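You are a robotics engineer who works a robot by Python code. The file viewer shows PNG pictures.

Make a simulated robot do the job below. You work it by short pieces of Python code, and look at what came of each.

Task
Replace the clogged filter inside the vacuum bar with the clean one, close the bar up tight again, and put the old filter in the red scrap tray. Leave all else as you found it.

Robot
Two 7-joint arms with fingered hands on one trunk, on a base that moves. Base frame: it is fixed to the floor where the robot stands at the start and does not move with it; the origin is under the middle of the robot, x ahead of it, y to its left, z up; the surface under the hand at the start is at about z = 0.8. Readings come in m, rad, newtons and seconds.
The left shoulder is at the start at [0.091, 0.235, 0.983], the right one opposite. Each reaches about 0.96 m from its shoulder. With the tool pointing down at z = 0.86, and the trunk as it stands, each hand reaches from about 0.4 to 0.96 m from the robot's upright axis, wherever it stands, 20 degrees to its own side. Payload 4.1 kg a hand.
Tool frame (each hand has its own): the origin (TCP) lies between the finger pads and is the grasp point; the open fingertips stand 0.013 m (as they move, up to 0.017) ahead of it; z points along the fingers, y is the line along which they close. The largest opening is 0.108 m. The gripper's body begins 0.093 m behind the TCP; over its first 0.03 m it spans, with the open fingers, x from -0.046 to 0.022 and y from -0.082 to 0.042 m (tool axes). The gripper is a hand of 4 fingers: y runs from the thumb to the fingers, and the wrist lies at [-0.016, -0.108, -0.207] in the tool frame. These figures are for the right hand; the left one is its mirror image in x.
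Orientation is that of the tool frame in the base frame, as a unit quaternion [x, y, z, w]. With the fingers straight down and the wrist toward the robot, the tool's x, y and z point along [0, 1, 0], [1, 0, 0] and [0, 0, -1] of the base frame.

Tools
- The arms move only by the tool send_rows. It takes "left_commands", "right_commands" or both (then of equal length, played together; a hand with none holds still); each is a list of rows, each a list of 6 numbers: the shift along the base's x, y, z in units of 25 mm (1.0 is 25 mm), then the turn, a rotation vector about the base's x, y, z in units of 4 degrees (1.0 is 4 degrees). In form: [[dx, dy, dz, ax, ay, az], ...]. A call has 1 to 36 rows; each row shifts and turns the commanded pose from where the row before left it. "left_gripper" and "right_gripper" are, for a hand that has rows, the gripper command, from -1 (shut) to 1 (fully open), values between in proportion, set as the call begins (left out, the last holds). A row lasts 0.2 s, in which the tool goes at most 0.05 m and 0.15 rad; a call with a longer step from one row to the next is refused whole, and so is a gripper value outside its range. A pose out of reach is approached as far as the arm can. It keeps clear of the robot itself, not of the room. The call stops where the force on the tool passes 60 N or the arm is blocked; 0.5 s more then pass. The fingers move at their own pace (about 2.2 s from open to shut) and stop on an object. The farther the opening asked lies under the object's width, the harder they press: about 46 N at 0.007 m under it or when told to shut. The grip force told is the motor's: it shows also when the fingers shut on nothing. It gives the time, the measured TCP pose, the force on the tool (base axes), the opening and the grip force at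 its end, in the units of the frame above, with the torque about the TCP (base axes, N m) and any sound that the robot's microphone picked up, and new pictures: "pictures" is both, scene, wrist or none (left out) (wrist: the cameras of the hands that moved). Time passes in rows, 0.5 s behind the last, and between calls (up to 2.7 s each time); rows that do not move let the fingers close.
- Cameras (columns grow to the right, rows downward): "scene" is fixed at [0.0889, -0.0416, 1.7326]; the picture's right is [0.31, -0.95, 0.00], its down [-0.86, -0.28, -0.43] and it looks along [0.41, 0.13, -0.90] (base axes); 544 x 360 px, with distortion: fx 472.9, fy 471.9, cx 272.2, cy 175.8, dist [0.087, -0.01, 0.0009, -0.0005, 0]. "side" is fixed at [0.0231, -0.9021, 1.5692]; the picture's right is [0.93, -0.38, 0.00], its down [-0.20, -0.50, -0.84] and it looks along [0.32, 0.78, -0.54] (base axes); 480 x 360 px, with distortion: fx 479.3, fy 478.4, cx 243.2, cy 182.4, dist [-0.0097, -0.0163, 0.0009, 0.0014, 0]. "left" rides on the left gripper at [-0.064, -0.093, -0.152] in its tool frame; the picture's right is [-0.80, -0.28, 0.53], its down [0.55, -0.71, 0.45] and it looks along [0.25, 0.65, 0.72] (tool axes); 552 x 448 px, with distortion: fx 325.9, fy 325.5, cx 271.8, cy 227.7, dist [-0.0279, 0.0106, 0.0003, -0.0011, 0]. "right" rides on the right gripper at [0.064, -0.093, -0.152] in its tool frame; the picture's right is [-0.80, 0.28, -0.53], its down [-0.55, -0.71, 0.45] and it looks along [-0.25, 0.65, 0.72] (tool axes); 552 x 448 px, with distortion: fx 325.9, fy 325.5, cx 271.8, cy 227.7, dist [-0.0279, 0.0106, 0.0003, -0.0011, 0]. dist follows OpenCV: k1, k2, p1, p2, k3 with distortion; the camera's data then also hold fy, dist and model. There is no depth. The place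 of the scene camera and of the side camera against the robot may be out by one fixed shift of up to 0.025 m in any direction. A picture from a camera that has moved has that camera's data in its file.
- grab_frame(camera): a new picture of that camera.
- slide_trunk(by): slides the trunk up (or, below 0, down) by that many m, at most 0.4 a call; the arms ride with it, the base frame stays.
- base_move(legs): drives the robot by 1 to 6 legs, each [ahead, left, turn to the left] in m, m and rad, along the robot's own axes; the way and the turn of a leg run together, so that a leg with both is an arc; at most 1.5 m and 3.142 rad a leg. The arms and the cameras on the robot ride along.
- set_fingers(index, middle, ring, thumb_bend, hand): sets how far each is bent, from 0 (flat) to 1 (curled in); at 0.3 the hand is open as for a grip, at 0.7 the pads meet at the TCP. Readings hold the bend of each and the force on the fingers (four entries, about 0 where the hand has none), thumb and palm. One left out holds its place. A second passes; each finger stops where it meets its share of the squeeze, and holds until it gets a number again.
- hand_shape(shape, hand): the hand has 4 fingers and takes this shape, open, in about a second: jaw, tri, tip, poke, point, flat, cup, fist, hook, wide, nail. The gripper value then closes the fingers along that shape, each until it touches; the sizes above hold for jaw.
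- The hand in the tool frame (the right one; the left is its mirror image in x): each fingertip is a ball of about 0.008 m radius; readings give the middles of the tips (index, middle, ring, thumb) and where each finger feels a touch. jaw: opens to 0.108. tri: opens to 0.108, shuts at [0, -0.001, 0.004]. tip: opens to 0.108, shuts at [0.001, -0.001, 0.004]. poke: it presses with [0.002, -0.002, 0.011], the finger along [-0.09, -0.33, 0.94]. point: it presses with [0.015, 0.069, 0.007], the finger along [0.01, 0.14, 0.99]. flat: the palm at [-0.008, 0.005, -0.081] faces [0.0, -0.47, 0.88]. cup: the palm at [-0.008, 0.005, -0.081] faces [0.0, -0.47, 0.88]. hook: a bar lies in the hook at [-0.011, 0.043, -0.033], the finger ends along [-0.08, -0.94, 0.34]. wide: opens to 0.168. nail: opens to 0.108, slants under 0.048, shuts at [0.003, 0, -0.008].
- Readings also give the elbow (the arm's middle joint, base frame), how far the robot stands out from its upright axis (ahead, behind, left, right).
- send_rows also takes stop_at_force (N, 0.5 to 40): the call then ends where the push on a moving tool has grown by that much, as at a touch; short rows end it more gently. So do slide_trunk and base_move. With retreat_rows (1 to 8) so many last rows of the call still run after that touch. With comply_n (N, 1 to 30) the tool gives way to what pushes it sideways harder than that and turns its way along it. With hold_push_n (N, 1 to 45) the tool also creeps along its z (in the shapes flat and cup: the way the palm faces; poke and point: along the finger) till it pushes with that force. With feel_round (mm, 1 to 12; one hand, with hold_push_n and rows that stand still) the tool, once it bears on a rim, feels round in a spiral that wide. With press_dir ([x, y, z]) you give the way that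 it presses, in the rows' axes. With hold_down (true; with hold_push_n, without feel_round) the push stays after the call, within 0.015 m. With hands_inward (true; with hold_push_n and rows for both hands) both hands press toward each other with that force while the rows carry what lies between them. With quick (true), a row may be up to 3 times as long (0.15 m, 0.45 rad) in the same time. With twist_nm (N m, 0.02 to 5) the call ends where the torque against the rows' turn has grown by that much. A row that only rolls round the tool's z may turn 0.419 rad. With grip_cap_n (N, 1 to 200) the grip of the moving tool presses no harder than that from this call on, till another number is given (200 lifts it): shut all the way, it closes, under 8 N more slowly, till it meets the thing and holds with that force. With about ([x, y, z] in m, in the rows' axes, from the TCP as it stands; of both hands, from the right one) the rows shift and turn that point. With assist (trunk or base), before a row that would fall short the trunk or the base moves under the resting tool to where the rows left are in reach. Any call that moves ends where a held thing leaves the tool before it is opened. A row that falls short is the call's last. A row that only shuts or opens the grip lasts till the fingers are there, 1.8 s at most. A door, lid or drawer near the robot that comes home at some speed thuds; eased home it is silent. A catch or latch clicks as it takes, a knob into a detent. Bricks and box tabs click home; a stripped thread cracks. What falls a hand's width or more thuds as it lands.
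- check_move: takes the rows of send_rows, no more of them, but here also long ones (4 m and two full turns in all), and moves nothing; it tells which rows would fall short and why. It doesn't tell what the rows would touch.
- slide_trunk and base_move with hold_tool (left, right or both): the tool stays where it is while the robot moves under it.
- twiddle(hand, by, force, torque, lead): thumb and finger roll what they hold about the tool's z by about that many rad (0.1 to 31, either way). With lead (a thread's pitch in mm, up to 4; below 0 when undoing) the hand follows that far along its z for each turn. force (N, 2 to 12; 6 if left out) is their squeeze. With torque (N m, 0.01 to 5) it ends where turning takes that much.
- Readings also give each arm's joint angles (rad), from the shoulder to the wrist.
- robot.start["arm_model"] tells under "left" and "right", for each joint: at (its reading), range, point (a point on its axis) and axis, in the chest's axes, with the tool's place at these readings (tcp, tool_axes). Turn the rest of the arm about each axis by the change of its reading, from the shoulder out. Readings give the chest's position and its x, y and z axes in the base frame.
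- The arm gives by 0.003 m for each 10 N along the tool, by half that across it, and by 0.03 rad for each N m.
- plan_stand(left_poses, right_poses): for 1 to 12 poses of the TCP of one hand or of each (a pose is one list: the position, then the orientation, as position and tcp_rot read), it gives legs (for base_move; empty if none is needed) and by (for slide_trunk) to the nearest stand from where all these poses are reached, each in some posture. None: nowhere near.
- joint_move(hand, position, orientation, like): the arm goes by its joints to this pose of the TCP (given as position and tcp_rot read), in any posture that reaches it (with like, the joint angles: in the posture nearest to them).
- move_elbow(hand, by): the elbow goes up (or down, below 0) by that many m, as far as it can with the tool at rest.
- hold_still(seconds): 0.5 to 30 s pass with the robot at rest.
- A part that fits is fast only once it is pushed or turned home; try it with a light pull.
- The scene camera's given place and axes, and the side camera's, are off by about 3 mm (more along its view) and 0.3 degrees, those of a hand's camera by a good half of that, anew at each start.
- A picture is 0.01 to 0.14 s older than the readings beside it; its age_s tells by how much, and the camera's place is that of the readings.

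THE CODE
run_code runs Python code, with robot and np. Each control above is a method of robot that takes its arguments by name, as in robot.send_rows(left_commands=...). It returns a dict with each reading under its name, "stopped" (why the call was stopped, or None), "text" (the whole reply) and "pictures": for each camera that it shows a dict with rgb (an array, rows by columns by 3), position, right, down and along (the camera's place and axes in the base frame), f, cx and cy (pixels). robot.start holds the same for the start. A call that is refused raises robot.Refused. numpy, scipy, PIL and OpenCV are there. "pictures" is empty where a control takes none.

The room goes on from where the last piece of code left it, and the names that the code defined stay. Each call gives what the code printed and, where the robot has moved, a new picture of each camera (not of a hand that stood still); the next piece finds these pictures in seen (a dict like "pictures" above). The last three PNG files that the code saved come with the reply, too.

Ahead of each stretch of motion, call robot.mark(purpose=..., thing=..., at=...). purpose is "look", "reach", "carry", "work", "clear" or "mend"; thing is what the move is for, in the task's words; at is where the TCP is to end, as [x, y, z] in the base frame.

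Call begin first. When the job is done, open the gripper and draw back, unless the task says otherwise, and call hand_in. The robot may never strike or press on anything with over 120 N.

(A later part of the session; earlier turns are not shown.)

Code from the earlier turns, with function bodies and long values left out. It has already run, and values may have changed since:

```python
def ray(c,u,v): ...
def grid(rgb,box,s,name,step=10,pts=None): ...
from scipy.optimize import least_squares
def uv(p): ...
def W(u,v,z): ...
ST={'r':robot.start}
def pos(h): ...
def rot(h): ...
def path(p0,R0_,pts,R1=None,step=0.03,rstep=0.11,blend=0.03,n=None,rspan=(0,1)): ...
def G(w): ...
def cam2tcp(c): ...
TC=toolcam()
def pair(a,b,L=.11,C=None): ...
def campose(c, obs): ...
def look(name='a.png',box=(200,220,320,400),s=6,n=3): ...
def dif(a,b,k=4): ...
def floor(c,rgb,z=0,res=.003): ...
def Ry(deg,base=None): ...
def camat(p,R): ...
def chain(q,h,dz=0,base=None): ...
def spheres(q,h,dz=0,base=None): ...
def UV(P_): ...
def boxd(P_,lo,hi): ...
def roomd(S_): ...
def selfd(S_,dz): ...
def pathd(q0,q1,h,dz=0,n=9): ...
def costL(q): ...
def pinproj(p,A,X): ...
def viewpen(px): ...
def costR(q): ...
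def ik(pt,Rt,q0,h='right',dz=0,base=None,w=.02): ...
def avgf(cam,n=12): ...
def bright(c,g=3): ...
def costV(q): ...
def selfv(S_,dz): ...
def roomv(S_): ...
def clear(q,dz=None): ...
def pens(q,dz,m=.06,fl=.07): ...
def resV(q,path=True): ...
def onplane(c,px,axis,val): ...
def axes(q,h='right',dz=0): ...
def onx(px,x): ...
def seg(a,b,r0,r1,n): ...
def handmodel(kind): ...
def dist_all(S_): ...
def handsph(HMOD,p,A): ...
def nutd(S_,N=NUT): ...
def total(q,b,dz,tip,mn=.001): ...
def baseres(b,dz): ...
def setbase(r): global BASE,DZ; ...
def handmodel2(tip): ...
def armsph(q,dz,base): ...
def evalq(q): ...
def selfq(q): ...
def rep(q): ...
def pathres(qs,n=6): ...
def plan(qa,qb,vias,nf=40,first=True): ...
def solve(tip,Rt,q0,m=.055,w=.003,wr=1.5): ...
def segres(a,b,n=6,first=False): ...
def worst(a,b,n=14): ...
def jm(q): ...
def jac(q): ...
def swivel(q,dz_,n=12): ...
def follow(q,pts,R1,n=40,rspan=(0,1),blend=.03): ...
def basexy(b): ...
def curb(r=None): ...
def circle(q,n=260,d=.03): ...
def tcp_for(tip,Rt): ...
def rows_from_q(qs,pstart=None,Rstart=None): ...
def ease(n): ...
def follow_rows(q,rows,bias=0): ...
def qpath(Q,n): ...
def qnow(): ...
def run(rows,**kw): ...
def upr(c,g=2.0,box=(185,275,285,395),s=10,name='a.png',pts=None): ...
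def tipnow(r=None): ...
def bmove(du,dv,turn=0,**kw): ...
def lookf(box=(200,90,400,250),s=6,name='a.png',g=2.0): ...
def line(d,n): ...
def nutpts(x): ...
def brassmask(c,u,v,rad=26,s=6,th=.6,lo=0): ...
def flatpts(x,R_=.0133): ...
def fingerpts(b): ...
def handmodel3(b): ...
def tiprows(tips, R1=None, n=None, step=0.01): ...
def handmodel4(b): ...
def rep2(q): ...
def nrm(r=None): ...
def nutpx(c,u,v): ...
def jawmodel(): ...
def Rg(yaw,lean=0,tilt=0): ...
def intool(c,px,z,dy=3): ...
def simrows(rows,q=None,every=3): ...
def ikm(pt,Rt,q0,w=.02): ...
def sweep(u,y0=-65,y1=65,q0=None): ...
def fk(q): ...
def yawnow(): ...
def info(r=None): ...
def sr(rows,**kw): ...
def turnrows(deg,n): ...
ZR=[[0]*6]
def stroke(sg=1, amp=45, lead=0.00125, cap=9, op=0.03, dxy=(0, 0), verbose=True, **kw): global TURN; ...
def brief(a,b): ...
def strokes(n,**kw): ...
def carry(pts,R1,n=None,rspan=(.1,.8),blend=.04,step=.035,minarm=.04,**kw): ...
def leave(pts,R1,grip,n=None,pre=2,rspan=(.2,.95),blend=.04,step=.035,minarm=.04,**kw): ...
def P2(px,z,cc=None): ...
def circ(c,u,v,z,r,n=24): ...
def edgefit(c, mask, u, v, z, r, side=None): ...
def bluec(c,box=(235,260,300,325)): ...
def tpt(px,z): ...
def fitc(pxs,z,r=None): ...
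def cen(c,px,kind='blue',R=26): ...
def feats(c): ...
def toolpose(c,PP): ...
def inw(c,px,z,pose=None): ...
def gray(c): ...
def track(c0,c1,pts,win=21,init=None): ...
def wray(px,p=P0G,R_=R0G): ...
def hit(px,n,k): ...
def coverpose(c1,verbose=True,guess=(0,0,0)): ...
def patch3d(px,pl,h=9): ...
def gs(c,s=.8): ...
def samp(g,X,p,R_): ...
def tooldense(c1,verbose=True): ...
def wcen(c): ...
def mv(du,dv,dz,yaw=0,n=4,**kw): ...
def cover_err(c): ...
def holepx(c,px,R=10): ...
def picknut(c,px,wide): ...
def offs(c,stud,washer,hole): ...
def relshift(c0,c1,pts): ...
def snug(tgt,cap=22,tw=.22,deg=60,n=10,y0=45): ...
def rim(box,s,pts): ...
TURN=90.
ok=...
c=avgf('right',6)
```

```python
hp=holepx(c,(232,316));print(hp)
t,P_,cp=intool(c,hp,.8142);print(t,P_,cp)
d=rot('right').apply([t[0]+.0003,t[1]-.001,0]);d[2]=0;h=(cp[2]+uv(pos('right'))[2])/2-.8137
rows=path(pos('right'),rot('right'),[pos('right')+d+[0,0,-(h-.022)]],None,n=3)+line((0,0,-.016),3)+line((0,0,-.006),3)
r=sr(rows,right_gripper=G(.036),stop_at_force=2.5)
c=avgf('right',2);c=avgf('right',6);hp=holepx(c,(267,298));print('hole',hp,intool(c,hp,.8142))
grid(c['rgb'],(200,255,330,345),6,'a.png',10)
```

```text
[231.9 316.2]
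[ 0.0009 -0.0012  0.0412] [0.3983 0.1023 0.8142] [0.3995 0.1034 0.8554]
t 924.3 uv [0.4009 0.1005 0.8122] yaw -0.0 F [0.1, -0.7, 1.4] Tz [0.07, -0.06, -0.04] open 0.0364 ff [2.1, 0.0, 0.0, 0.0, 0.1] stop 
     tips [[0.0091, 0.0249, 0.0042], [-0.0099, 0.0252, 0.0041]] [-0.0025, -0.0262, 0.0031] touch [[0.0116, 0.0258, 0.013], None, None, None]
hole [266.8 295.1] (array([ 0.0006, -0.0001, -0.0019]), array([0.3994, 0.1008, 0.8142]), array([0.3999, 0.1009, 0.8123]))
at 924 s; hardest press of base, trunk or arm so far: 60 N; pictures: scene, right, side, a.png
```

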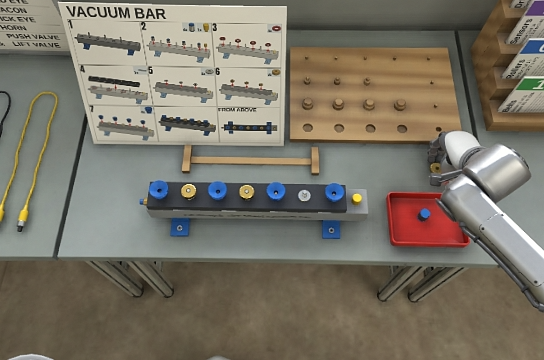

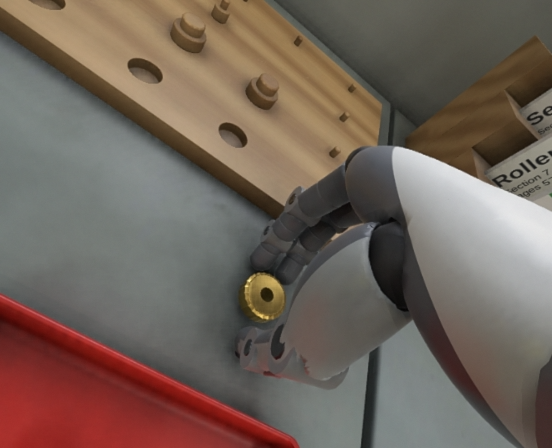

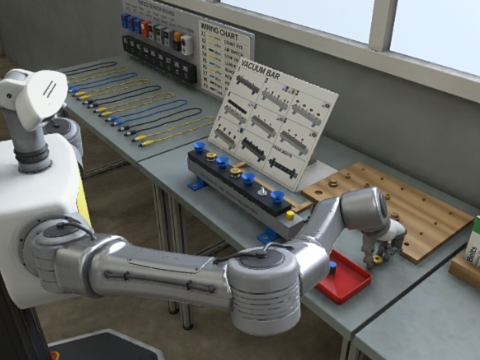

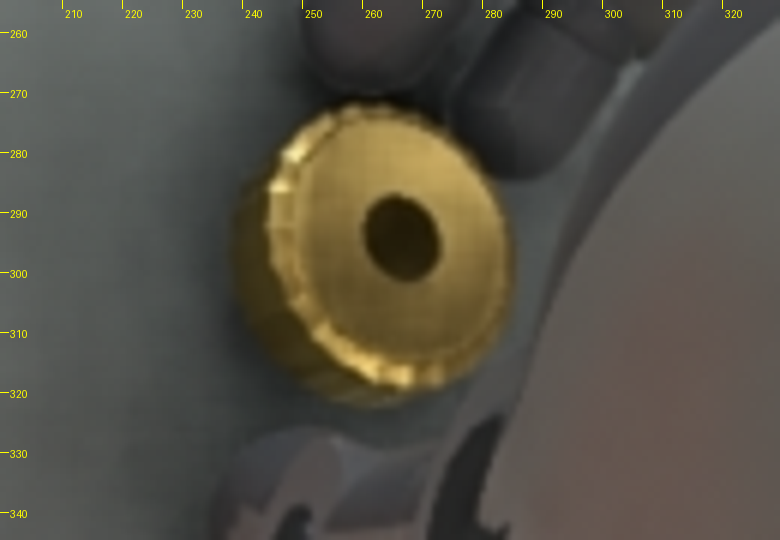

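```python
r=sr(line((0,0,.0009),1)+ZR*3,right_gripper=-1,grip_cap_n=9)
c=avgf('right',2);c=avgf('right',6);print('hole',holepx(c,(267,297)))
grid(c['rgb'],(200,255,330,345),6,'a.png',10)
```

```text
t 925.8 uv [0.401  0.1001 0.8126] yaw -0.0 F [0.7, -0.1, 1.9] Tz [0.0, -0.05, -0.04] open 0.0188 ff [6.7, 3.9, 0.0, 0.0, 9.2] stop 
     tips [[0.0103, 0.0159, 0.0045], [-0.0091, 0.0155, 0.0045]] [-0.0014, -0.0207, 0.0029] touch [[0.0065, 0.0132, 0.0057], [-0.007, 0.0111, 0.0032], None, [-0.0012, -0.0143, 0.0031]]
hole [265.7 299.1]
at 926 s; hardest press of base, trunk or arm so far: 60 N; pictures: scene, right, side, a.png
```

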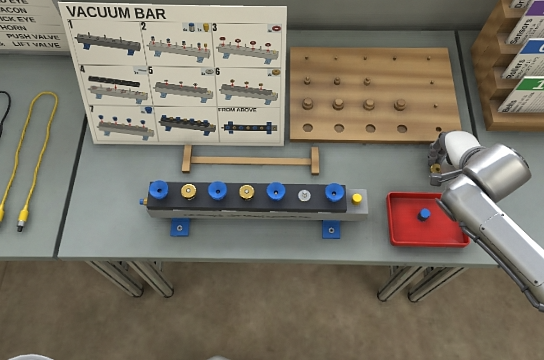

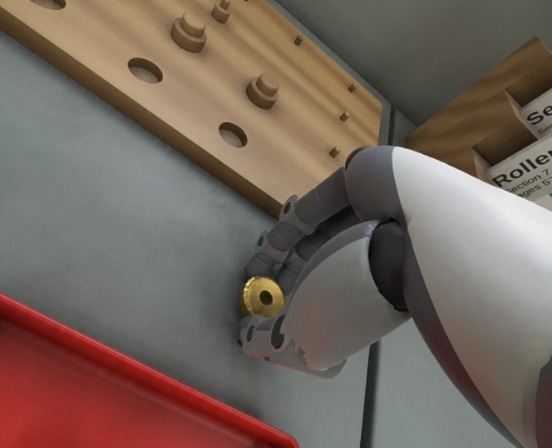

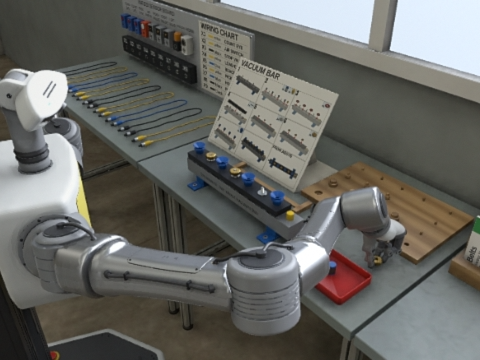

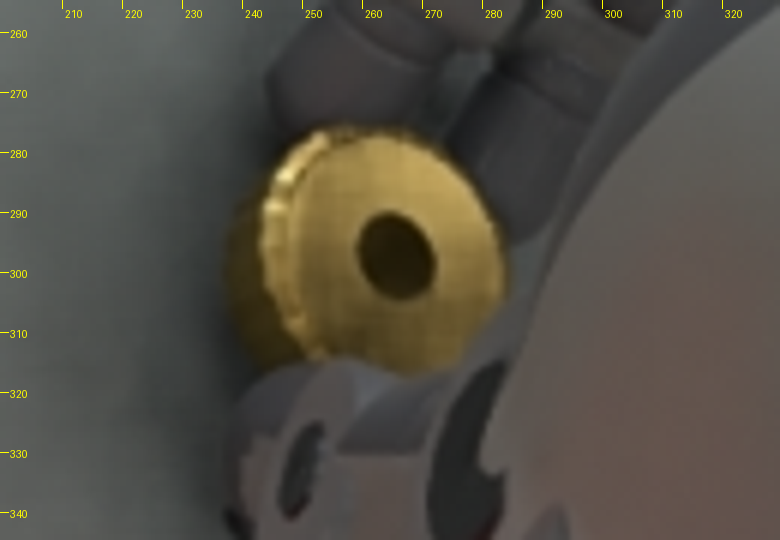

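```python
robot.mark(purpose='carry',thing='third nut to the right stud',at=W(.110,-.003,.912).tolist())
r=carry([(.400,.100,.90),(.35,.08,.962),(.16,.008,.966),(.110,-.0025,.964),(.110,-.0025,.943)],Rg(45),n=21,blend=.035,rspan=(.2,.88))
c=avgf('right',2);c=avgf('right',6);grid(c['rgb'],(200,265,300,345),9,'a.png',10);print(holepx(c,(266,298)))
```

```text
t 930.5 uv [ 0.1084 -0.0009  0.9438] yaw 44.8 F [-0.3, -0.4, -0.7] Tz [0.0, -0.01, 0.01] open 0.0189 ff [4.9, 3.7, 0.1, 0.0, 8.4] stop 
     tips [[0.0104, 0.0148, 0.0044], [-0.0091, 0.0155, 0.0045]] [-0.0014, -0.0207, 0.0029] touch [[0.0073, 0.0109, 0.0041], [-0.0079, 0.0103, 0.0039], None, [-0.0014, -0.014, 0.0037]]
     elbow [ 0.45 -0.31  1.15] [ 1.83  1.05 -1.37  2.11  1.74 -0.87  0.39]
[265.7 298.5]
at 930 s; hardest press of base, trunk or arm so far: 60 N; pictures: scene, right, side, a.png
```

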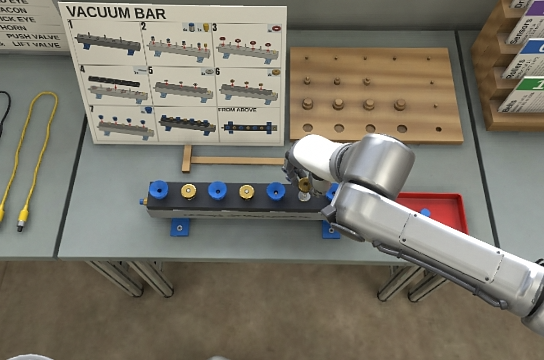

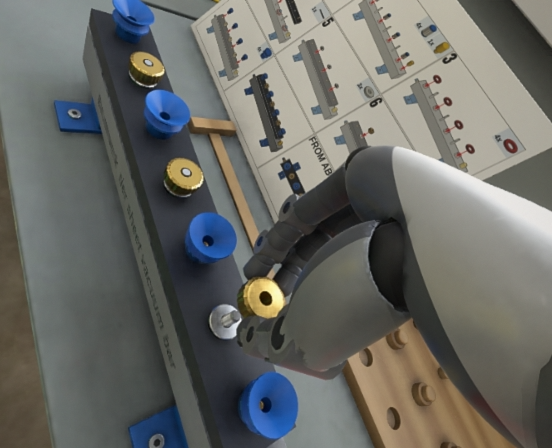

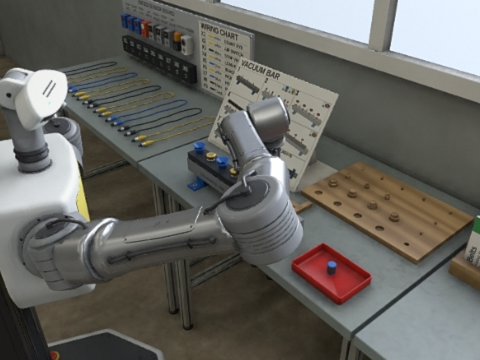

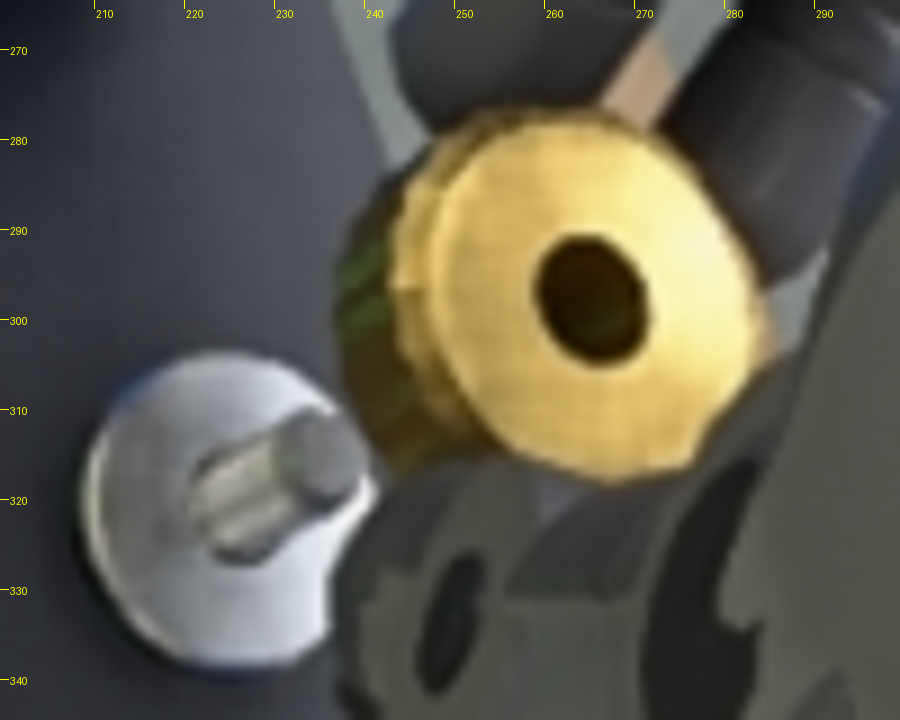

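```python
a,w,h,zt=offs(c,(235.0,315.4),(224.9,321.2),(265.3,297.9))
fw=fitc(rim((200,265),9,[(220,351),(140,378),(95,435),(81,505),(103,590),(163,650),(240,670),(315,645),(320,395)]),zt-.8925);print(fw)
fn=fitc(rim((200,265),9,[(431,250),(455,165),(505,128),(580,118),(675,158),(745,265),(452,380),(535,458),(610,481)]),-.0012);print(fn, tpt((265.3,297.9),-.0012))
s=(a[:2]+fw[0][:2])/2-(fn[0][:2]+tpt((265.3,297.9),-.0012)[:2])/2;print(s)
if np.linalg.norm(s)<.004:
    d=rot('right').apply([s[0],s[1],0]);d[2]=0
    rows=[np.r_[(d*f+np.array([0,0,-.0185])*g)/.025,0,0,0].tolist() for f,g in[(.4,.25),(.4,.35),(.2,.28),(0,.12)]]
    r=sr(rows,stop_at_force=3,grip_cap_n=14)
    c=avgf('right',2);c=avgf('right',6);grid(c['rgb'],(200,265,300,345),9,'a.png',10);print(holepx(c,(266,298)),uv(cam2tcp(c)[0]))
```

```text
0.9431720666119101 stud [ 0.0008 -0.0021  0.0362] washer [ 0.001  -0.0024  0.0507] hole [ 0.0003 -0.0014 -0.0005] tilt [ 0.17 -0.28  0.  ]
(array([ 0.001 , -0.0021,  0.012 ]), np.float64(0.0002))
(array([ 0.0005, -0.0013,  0.012 ]), np.float64(0.0004)) [ 0.0006 -0.0018 -0.0012]
[ 0.0004 -0.0005]
t 931.9 uv [ 0.1104 -0.0028  0.924 ] yaw 44.8 F [0.3, -0.1, -1.2] Tz [0.01, 0.01, -0.01] open 0.0178 ff [7.9, 7.4, 0.0, 0.0, 13.9] stop 
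     tips [[0.0104, 0.0148, 0.0044], [-0.0097, 0.0147, 0.0036]] [-0.0014, -0.0207, 0.0029] touch [[0.0069, 0.0108, 0.004], [-0.0065, 0.0113, 0.0034], None, [-0.0012, -0.0149, 0.0032]]
[265.6 298.1] [ 0.1076 -0.0014  0.925 ]
at 932 s; hardest press of base, trunk or arm so far: 60 N; pictures: scene, right, side, a.png
```

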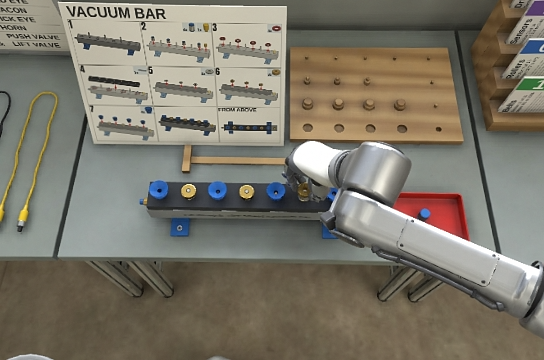

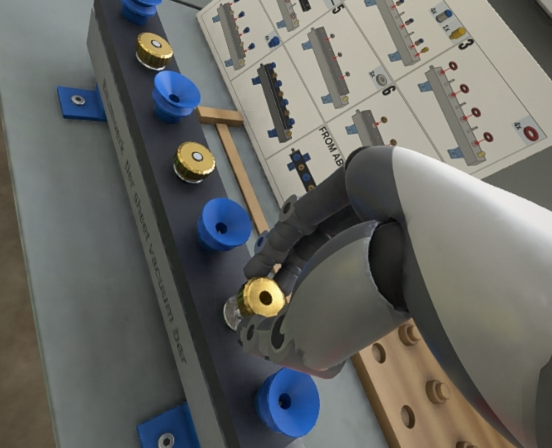

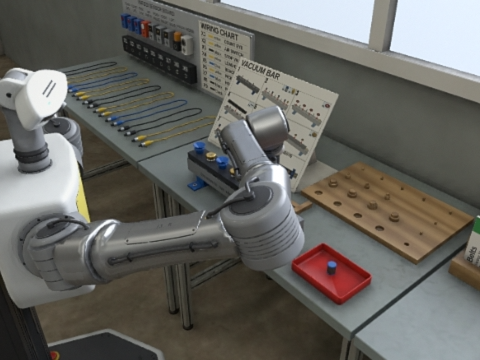

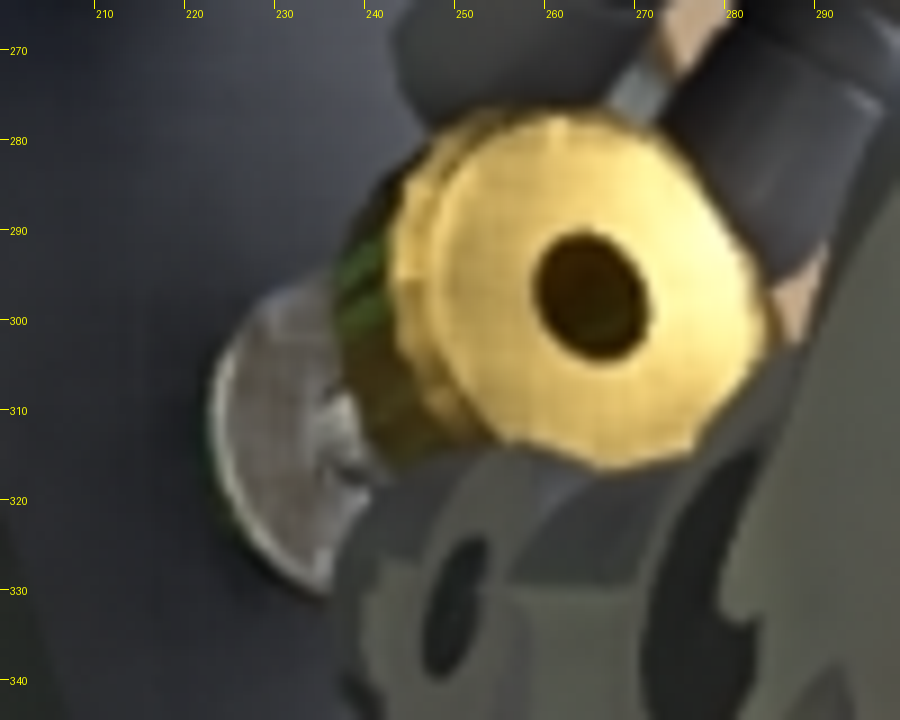

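```python
fw=fitc(rim((200,265),9,[(315,275),(258,303),(221,352),(207,420),(220,490),(258,548),(318,594)]),.9245-.8925,r=.012);print(fw)
hh=tpt((265.2,297.6),-.0012);print(hh)
s=fw[0][:2]-(hh[:2]+[0,.0003]);print(s)
d=rot('right').apply([s[0],s[1],0]);d[2]=0
if np.linalg.norm(s)<.0006: d*=0
rows=line((0,0,-.015),8);rows[0][0]+=d[0]/.025;rows[0][1]+=d[1]/.025
if np.linalg.norm(s)<.0025:
    r=sr(rows,stop_at_force=5,grip_cap_n=18)
    c=avgf('right',2);c=avgf('right',6);grid(c['rgb'],(200,265,300,345),9,'a.png',10);print(uv(cam2tcp(c)[0]))
```

```text
(array([-0.0002, -0.0009,  0.01  ]), np.float64(0.0001))
[ 0.0007 -0.0017 -0.0012]
[-0.0009  0.0005]
t 933.4 uv [ 0.1111 -0.0016  0.9213] yaw 44.8 F [-2.0, 0.5, 1.5] Tz [0.06, 0.02, -0.02] open 0.0156 ff [9.7, 8.0, 0.0, 0.1, 18.0] stop stopped in row 5 (right hand): the force on the tool changed by as muc
     tips [[0.01, 0.0142, 0.0054], [-0.0099, 0.0149, 0.0041]] [-0.0014, -0.0207, 0.0029] touch [[0.0073, 0.0095, 0.005], [-0.0064, 0.0112, 0.0036], None, [0.0002, -0.0143, 0.0035]]
[ 0.1103 -0.0011  0.9199]
at 933 s; hardest press of base, trunk or arm so far: 60 N; pictures: scene, right, side, a.png
```

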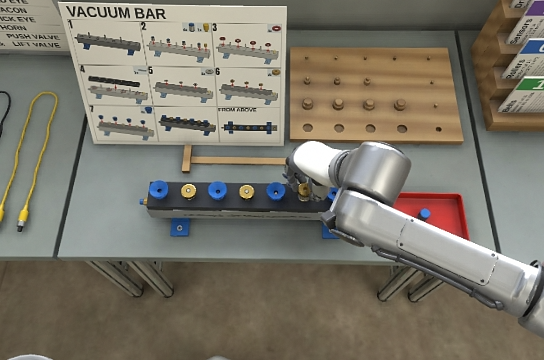

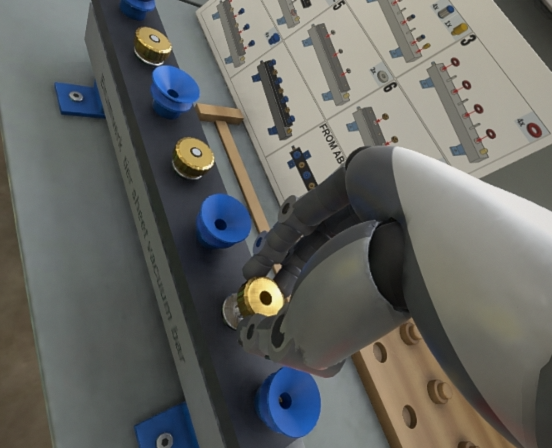

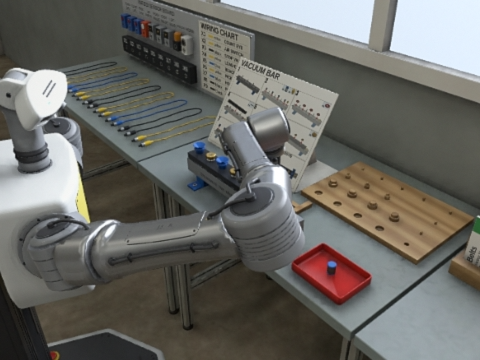

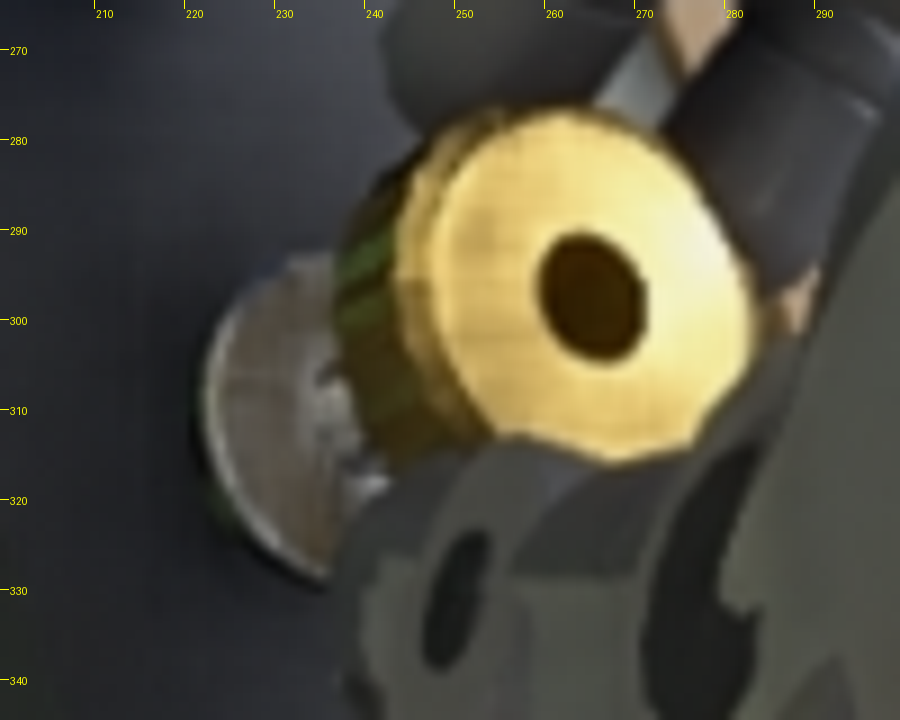

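```python
for zt in(.920,.9206,.9213):
    print(zt,fitc(rim((200,265),9,[(315,253),(255,280),(216,335),(201,405),(214,478),(255,538),(318,583)]),zt-.8925,r=.012))
print(tpt((265.3,297.7),-.0012))
# fit the nut's top circle in 3D (centre + tilt), radius 0.012
pxs=rim((200,265),9,[(432,250),(452,165),(500,120),(565,106),(650,140),(715,215),(752,300),(745,375),(445,345),(480,410),(615,463)])
def res(x):
    n=np.array([x[3],x[4],1.]);n/=np.linalg.norm(n);c0=x[:3];o_=[]
    for p in pxs:
        o,d=ray(TC,p[0],p[1]-3);P_=o+d*((c0-o)@n/(d@n));o_.append(np.linalg.norm(P_-c0)-.012)
    return np.r_[o_,(x[2]+.0012)*.3]
s=least_squares(res,[0,0,-.001,0,0],x_scale=[.001,.001,.001,.05,.05]);print(s.x.round(4),np.abs(s.fun).max())
print(ST['r']['right_force'],rot('right').inv().apply(ST['r']['right_force']))
```

```text
0.92 (array([ 0.0021, -0.0022,  0.01  ]), np.float64(0.0001))
0.9206 (array([ 0.0019, -0.0019,  0.01  ]), np.float64(0.0001))
0.9213 (array([ 0.0017, -0.0016,  0.01  ]), np.float64(0.0001))
[ 0.0006 -0.0017 -0.0012]
[ 0.0006 -0.0005 -0.0007 -0.0047 -0.0352] 0.0006511565645825369
[-2.0, 0.5, 1.5] [ 1.9971 -0.4993 -1.5041]
at 933 s; hardest press of base, trunk or arm so far: 60 N; pictures: none, as the robot has not moved
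```

```python
d=rot('right').apply([.0013,-.0004,0]);d[2]=0
rows=[np.r_[d/.025,0,0,0].tolist()]+line((0,0,-.011),7)
r=sr(rows,stop_at_force=5,grip_cap_n=18)
c=avgf('right',2);c=avgf('right',6);grid(c['rgb'],(200,265,300,345),9,'a.png',10);print(uv(cam2tcp(c)[0]))
```

```text
t 935.6 uv [ 0.1082 -0.0025  0.9125] yaw 44.8 F [-0.9, 1.4, 1.2] Tz [0.01, 0.01, 0.02] open 0.0157 ff [10.3, 9.0, 0.1, 0.1, 17.9] stop stopped in row 8 (right hand): the force on the tool changed by as muc
     tips [[0.011, 0.0147, 0.0052], [-0.0099, 0.0149, 0.0041]] [-0.0014, -0.0207, 0.0029] touch [[0.0081, 0.0103, 0.0047], [-0.0073, 0.0107, 0.004], None, [-0.0008, -0.0142, 0.0028]]
[ 0.1093 -0.0025  0.9124]
at 936 s; hardest press of base, trunk or arm so far: 60 N; pictures: scene, right, side, a.png
```

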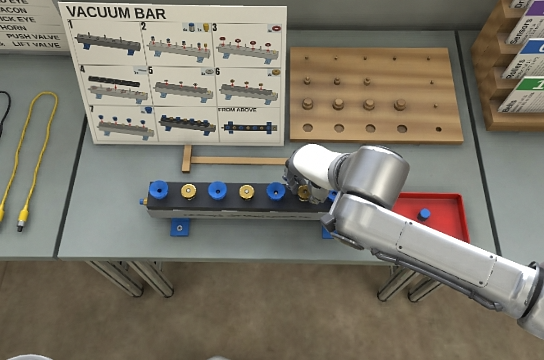

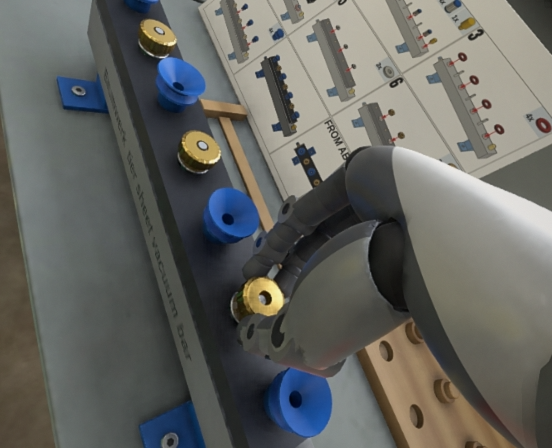

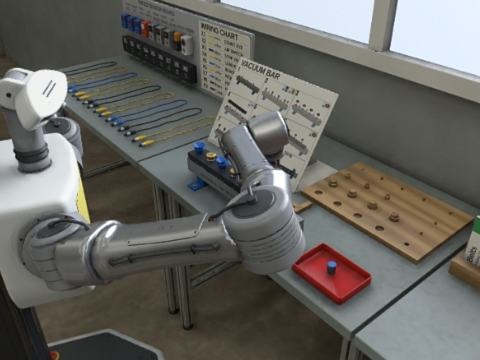

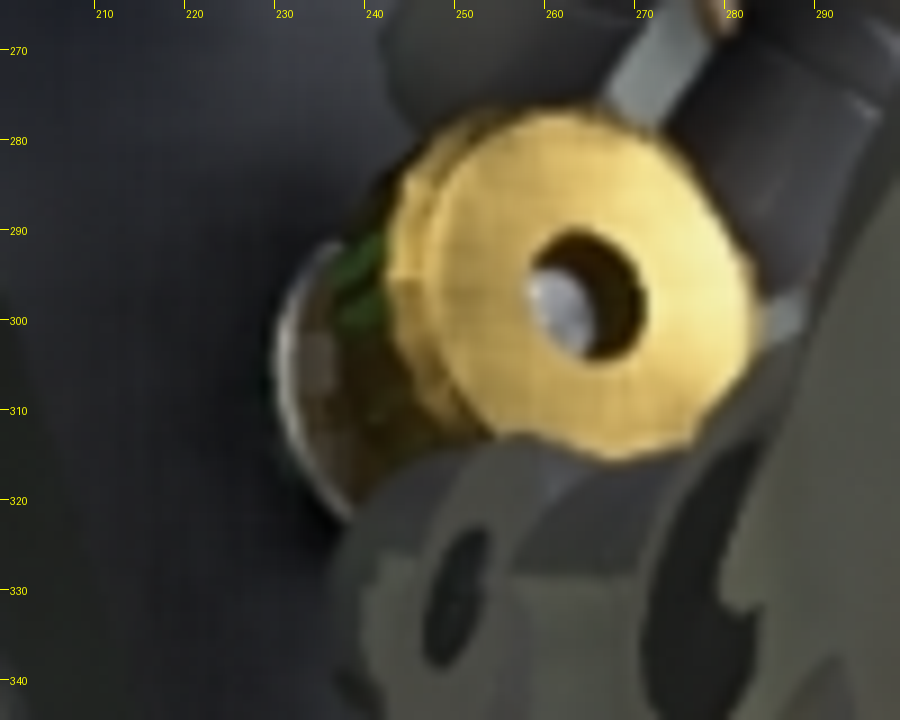

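```python
robot.mark(purpose='work',thing='screw the right nut down',at=W(.109,-.0025,.906).tolist())
d=rot('right').apply([.0006,-.0013,0]);d[2]=0
print('stud at',uv(pos('right')+d))
r=sr(turnrows(-45-yawnow(),8),grip_cap_n=12,hold_push_n=3,twist_nm=.15,about=d.tolist())
YC=[yawnow() if r['stopped'] else -45.];TURN=90.
c=avgf('right',2);c=avgf('right',6);grid(c['rgb'],(200,265,300,345),9,'a.png',10);print(uv(cam2tcp(c)[0]))
```

```text
stud at [ 0.1087 -0.0039  0.9125]
t 937.6 uv [ 0.1113 -0.0013  0.9136] yaw -45.1 F [1.5, 3.2, 2.2] Tz [0.03, 0.01, 0.0] open 0.0167 ff [9.4, 5.9, 0.1, 0.1, 13.1] stop 
     tips [[0.009, 0.0149, 0.0038], [-0.0099, 0.0149, 0.0041]] [-0.0009, -0.0205, 0.0035] touch [[0.0072, 0.0111, 0.0038], [-0.0067, 0.0105, 0.0037], None, [-0.001, -0.0142, 0.0038]]
[ 0.1115 -0.0015  0.9104]
at 938 s; hardest press of base, trunk or arm so far: 60 N; pictures: scene, right, side, a.png
```

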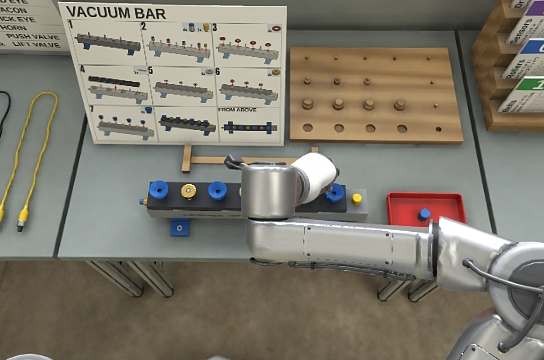

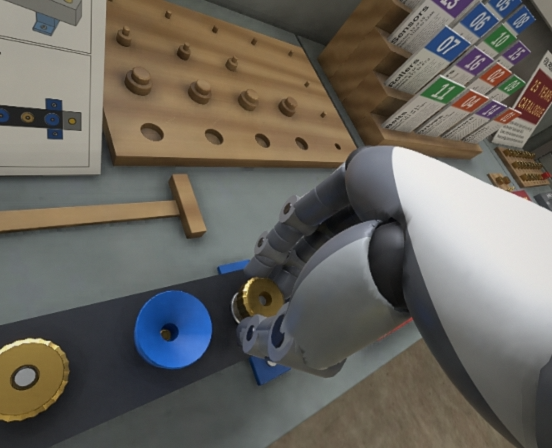

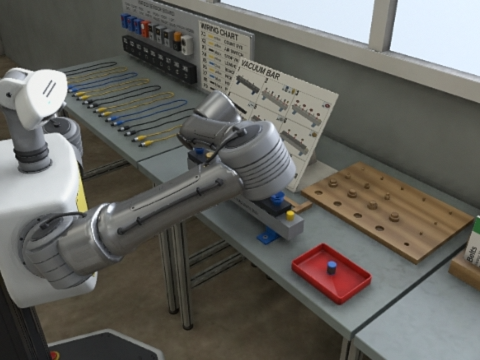

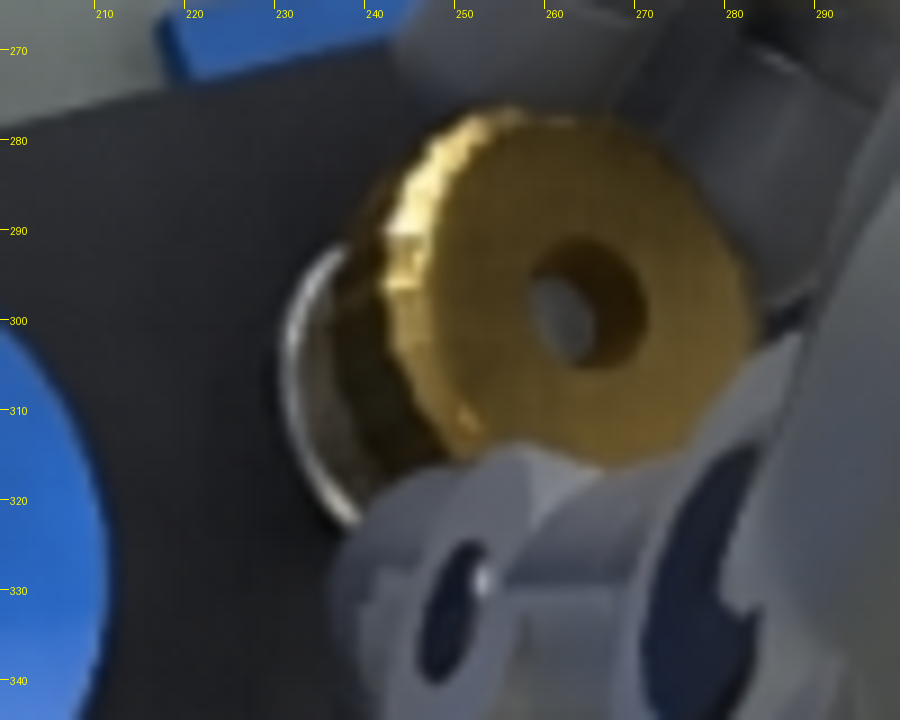

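```python
d=rot('right').apply([.0008,-.002,0])+np.array([1.5,3.2,0])*.00012;print(d,uv(pos('right')+d))
ok=strokes(1,sg=-1,twist_nm=.12,dxy=(d[0],d[1]))
if ok: ok=strokes(4,sg=-1,twist_nm=.12)
print(ok,TURN,uv(pos('right')),yawnow())
c=avgf('right',2);c=avgf('right',6);grid(c['rgb'],(200,265,300,345),9,'a.png',10)
```

```text
[-0.0012  0.002  -0.    ] [ 0.109  -0.0018  0.9136]
180 open: [0.2, 0.5, 0.5] 0.1 0.0302 | grip: [ 0.1094 -0.0034  0.9112] [-0.6, -0.3, 0.7] 0.06 0.0192 [0.0044, 0.0047, None, 0.0037] None
270 open: [-0.4, -0.2, 0.3] 0.1 0.0282 | grip: [ 0.1092 -0.0025  0.9092] [-1.0, -0.8, 0.3] 0.01 0.0176 [0.0038, 0.0053, None, 0.0029] None
360 open: [0.0, 1.0, 0.5] 0.1 0.0284 | grip: [ 0.1097 -0.0033  0.9099] [-0.7, -1.0, -0.5] 0.04 0.0198 [0.0033, 0.004, None, 0.003] None
450 open: [-0.6, -0.1, -0.1] 0.1 0.0288 | grip: [ 0.1095 -0.0021  0.9103] [2.0, 0.5, 0.2] 0.0 0.0175 [0.0051, 0.005, None, 0.0029] None
540 open: [0.7, -0.5, -0.3] 0.1 0.029 | grip: [ 0.1096 -0.0016  0.9098] [2.5, 0.8, 0.3] 0.04 0.0204 [0.0039, 0.0043, None, 0.0028] None
True 540.0 [ 0.1096 -0.0016  0.9098] -45.26238859559695
at 965 s; hardest press of base, trunk or arm so far: 60 N; pictures: scene, right, side, a.png
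```

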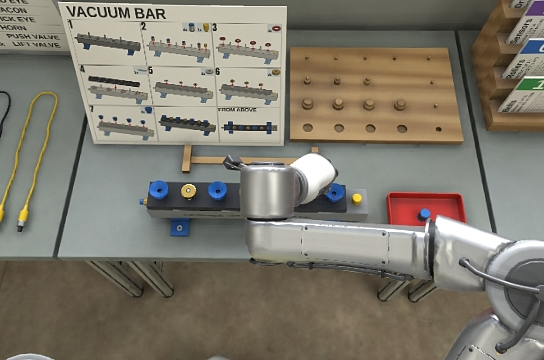

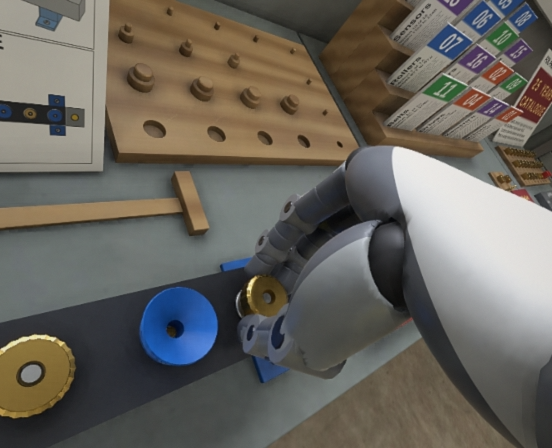

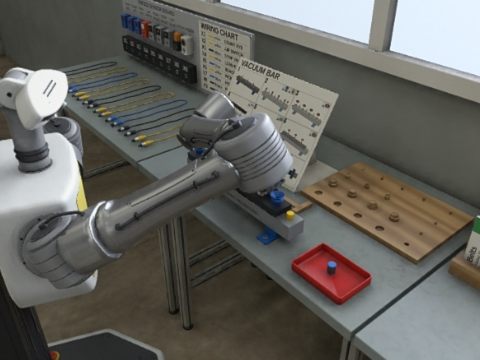

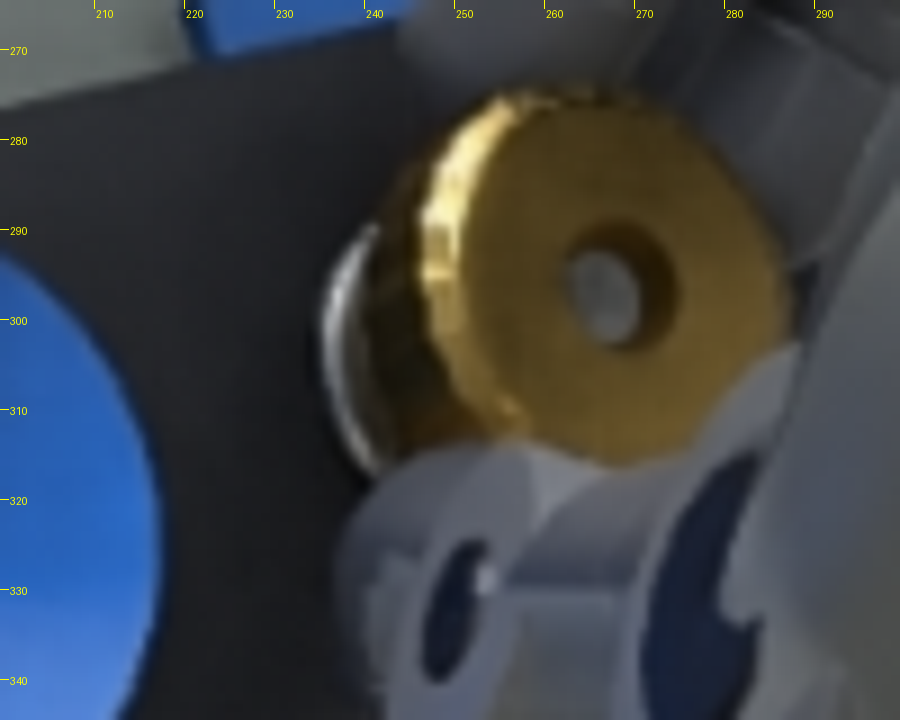

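```python
ok=strokes(8,sg=-1,twist_nm=.12)
if ok: ok=strokes(4,sg=-1,twist_nm=.12,cap=12)
print(ok,TURN,uv(pos('right')),yawnow())
c=avgf('right',2);c=avgf('right',6);grid(c['rgb'],(200,265,300,345),9,'a.png',10)
```

```text
630 open: [-0.1, 0.2, -0.6] 0.1 0.0313 | grip: [ 0.11   -0.0018  0.9095] [1.7, -0.5, -0.4] -0.01 0.0218 [0.0044, 0.0036, None, 0.0032] None
720 open: [0.5, 0.5, -1.3] 0.1 0.031 | grip: [ 0.1102 -0.0015  0.9098] [5.3, -0.8, -0.1] 0.02 0.0195 [0.0044, 0.0051, None, 0.0037] None
810 open: [-0.3, 0.4, 0.2] 0.1 0.0304 | grip: [ 0.1108 -0.0026  0.9088] [-1.2, -0.9, 0.6] 0.04 0.0217 [0.0035, 0.0043, None, 0.0026] None
900 open: [-1.1, 0.8, -0.7] 0.1 0.0306 | grip: [ 0.1106 -0.0031  0.9078] [1.8, -2.1, 0.3] 0.02 0.0207 [0.0036, 0.0041, None, 0.0035] None
990 open: [-0.6, -0.3, 0.5] 0.1 0.0304 | grip: [ 0.1106 -0.0035  0.9073] [3.0, -1.5, 0.4] 0.01 0.0186 [0.0041, 0.0039, None, 0.0028] None
1080 open: [0.0, -0.4, 0.4] 0.1 0.0283 | grip: [ 0.1097 -0.0037  0.909 ] [-0.5, -1.8, 0.0] 0.03 0.0179 [0.0055, 0.0051, None, 0.003] None
1170 open: [-0.6, 0.0, 0.1] 0.1 0.0289 | grip: [ 0.1094 -0.0022  0.908 ] [-0.7, -1.1, 0.6] 0.02 0.0183 [0.0051, 0.0039, None, 0.0034] None
1260 open: [-0.5, -0.4, -0.7] 0.1 0.0296 | grip: [ 0.1107 -0.0033  0.907 ] [-0.9, -1.0, -0.7] 0.03 0.0197 [0.0039, 0.004, None, 0.003] None
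1350 open: [0.0, -0.2, -0.3] 0.1 0.0306 | grip: [ 0.1101 -0.0032  0.9068] [2.7, -1.4, 2.1] 0.0 0.0184 [0.0049, 0.0047, None, 0.0031] None
1440 open: [-0.2, -0.4, -0.7] 0.1 0.0309 | grip: [ 0.112  -0.0031  0.9067] [2.5, -0.3, 0.0] 0.03 0.0193 [0.004, 0.004, None, 0.0036] None
1530 open: [-0.1, -0.1, 0.8] 0.0 0.0301 | grip: [ 0.1082 -0.002   0.9072] [1.9, 4.6, -0.4] 0.08 0.0201 [0.004, 0.0035, None, 0.0029] None
1620 open: [-0.5, 1.0, -0.6] 0.0 0.029 | grip: [ 0.109  -0.0006  0.9059] [2.0, 0.8, -0.2] 0.12 0.0187 [0.0043, 0.0051, None, 0.0027] None
True 1620.0 [ 0.109  -0.0006  0.9059] -44.94826277413547
at 1032 s; hardest press of base, trunk or arm so far: 60 N; pictures: scene, right, side, a.png
```

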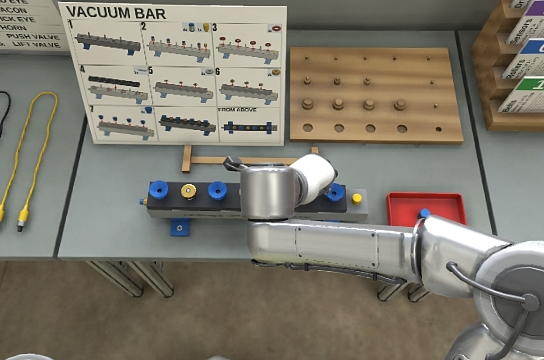

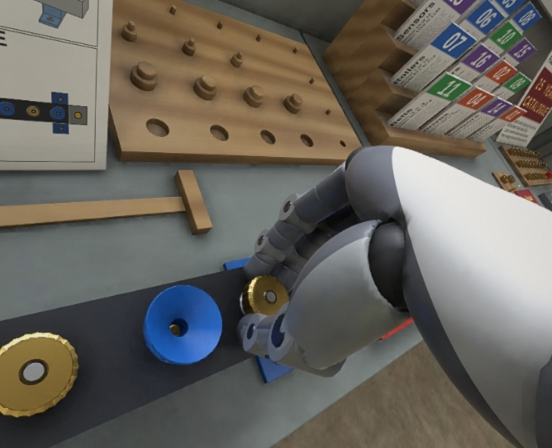

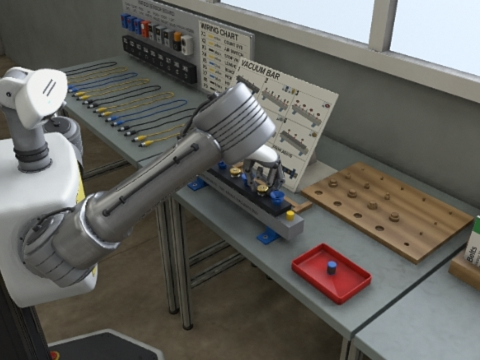

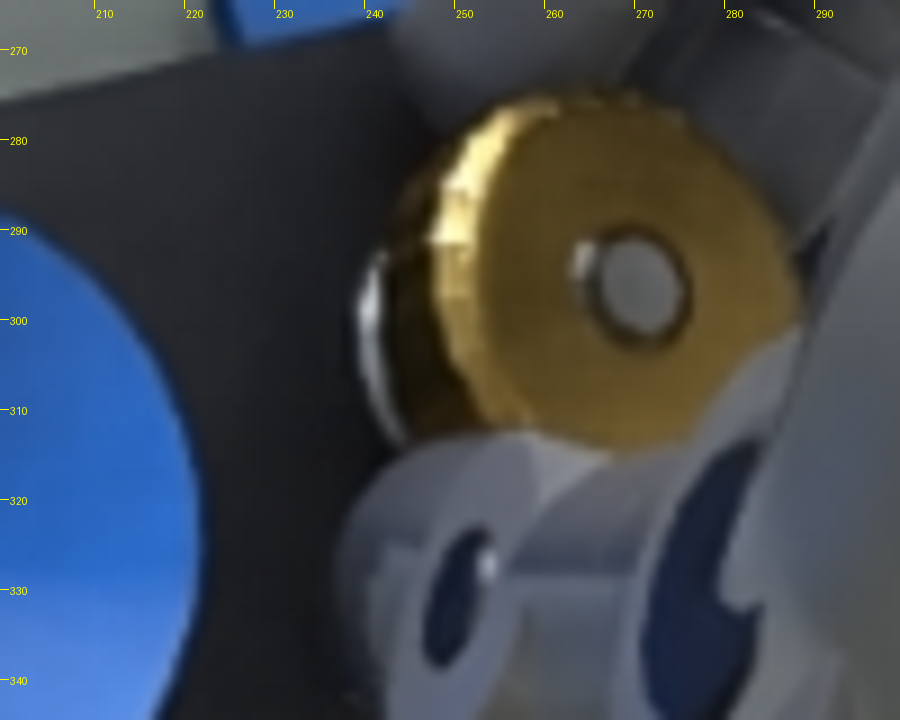

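```python
r=snug(uv(pos('right')))
```

```text
t 1035.3 uv [ 0.1096 -0.0026  0.9057] yaw 44.8 F [0.5, 0.5, 0.7] Tz [-0.01, -0.02, 0.04] open 0.0304 ff [0.0, 0.0, 0.0, 0.1, 0.0] stop 
     tips [[0.009, 0.0231, 0.0035], [-0.0093, 0.0232, 0.0038]] [-0.0013, -0.0236, 0.0029] touch None
t 1037.9 uv [ 0.1095 -0.0022  0.906 ] yaw 25.5 F [-0.5, -1.0, 1.4] Tz [0.02, -0.01, 0.19] open 0.0178 ff [10.4, 11.7, 0.1, 0.0, 20.5] stop stopped in row 7 (right hand): the torque grew by the amount asked; th
     tips [[0.01, 0.0142, 0.0036], [-0.009, 0.0154, 0.0044]] [-0.0011, -0.0194, 0.0028] touch [[0.007, 0.0105, 0.0038], [-0.007, 0.0125, 0.0043], None, [-0.0013, -0.0136, 0.0033]]
yaw 25.504616316128697 torque [0.02, -0.01, 0.19] [10.4, 11.7, 0.1, 0.0, 20.5, 0.0]
t: 1037.9
left_position: [-0.0845, 0.533, 1.4167]
left_tcp_rot: [0.289, 0.789, 0.459, 0.289]
left_force: [0.0, -0.3, 0.2]
left_wrist_torque: [-0.02, 0.0, 0.04]
left_opening: 0.1077
left_finger_force: 0.2
left_shape: jaw
left_bend: [0.3, 0.3, 0.3, 0.3]
left_finger forces: [0.1, 0.0, 0.1, 0.1, 0.0, 0.0]
left_fingertips: [[-0.0088, 0.0604, 0.0039], [0.0098, 0.0617, 0.0042], [0.0277, 0.0609, 0.0001],
at 1038 s; hardest press of base, trunk or arm so far: 60 N; pictures: scene, right, side, a.png, b.png
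```

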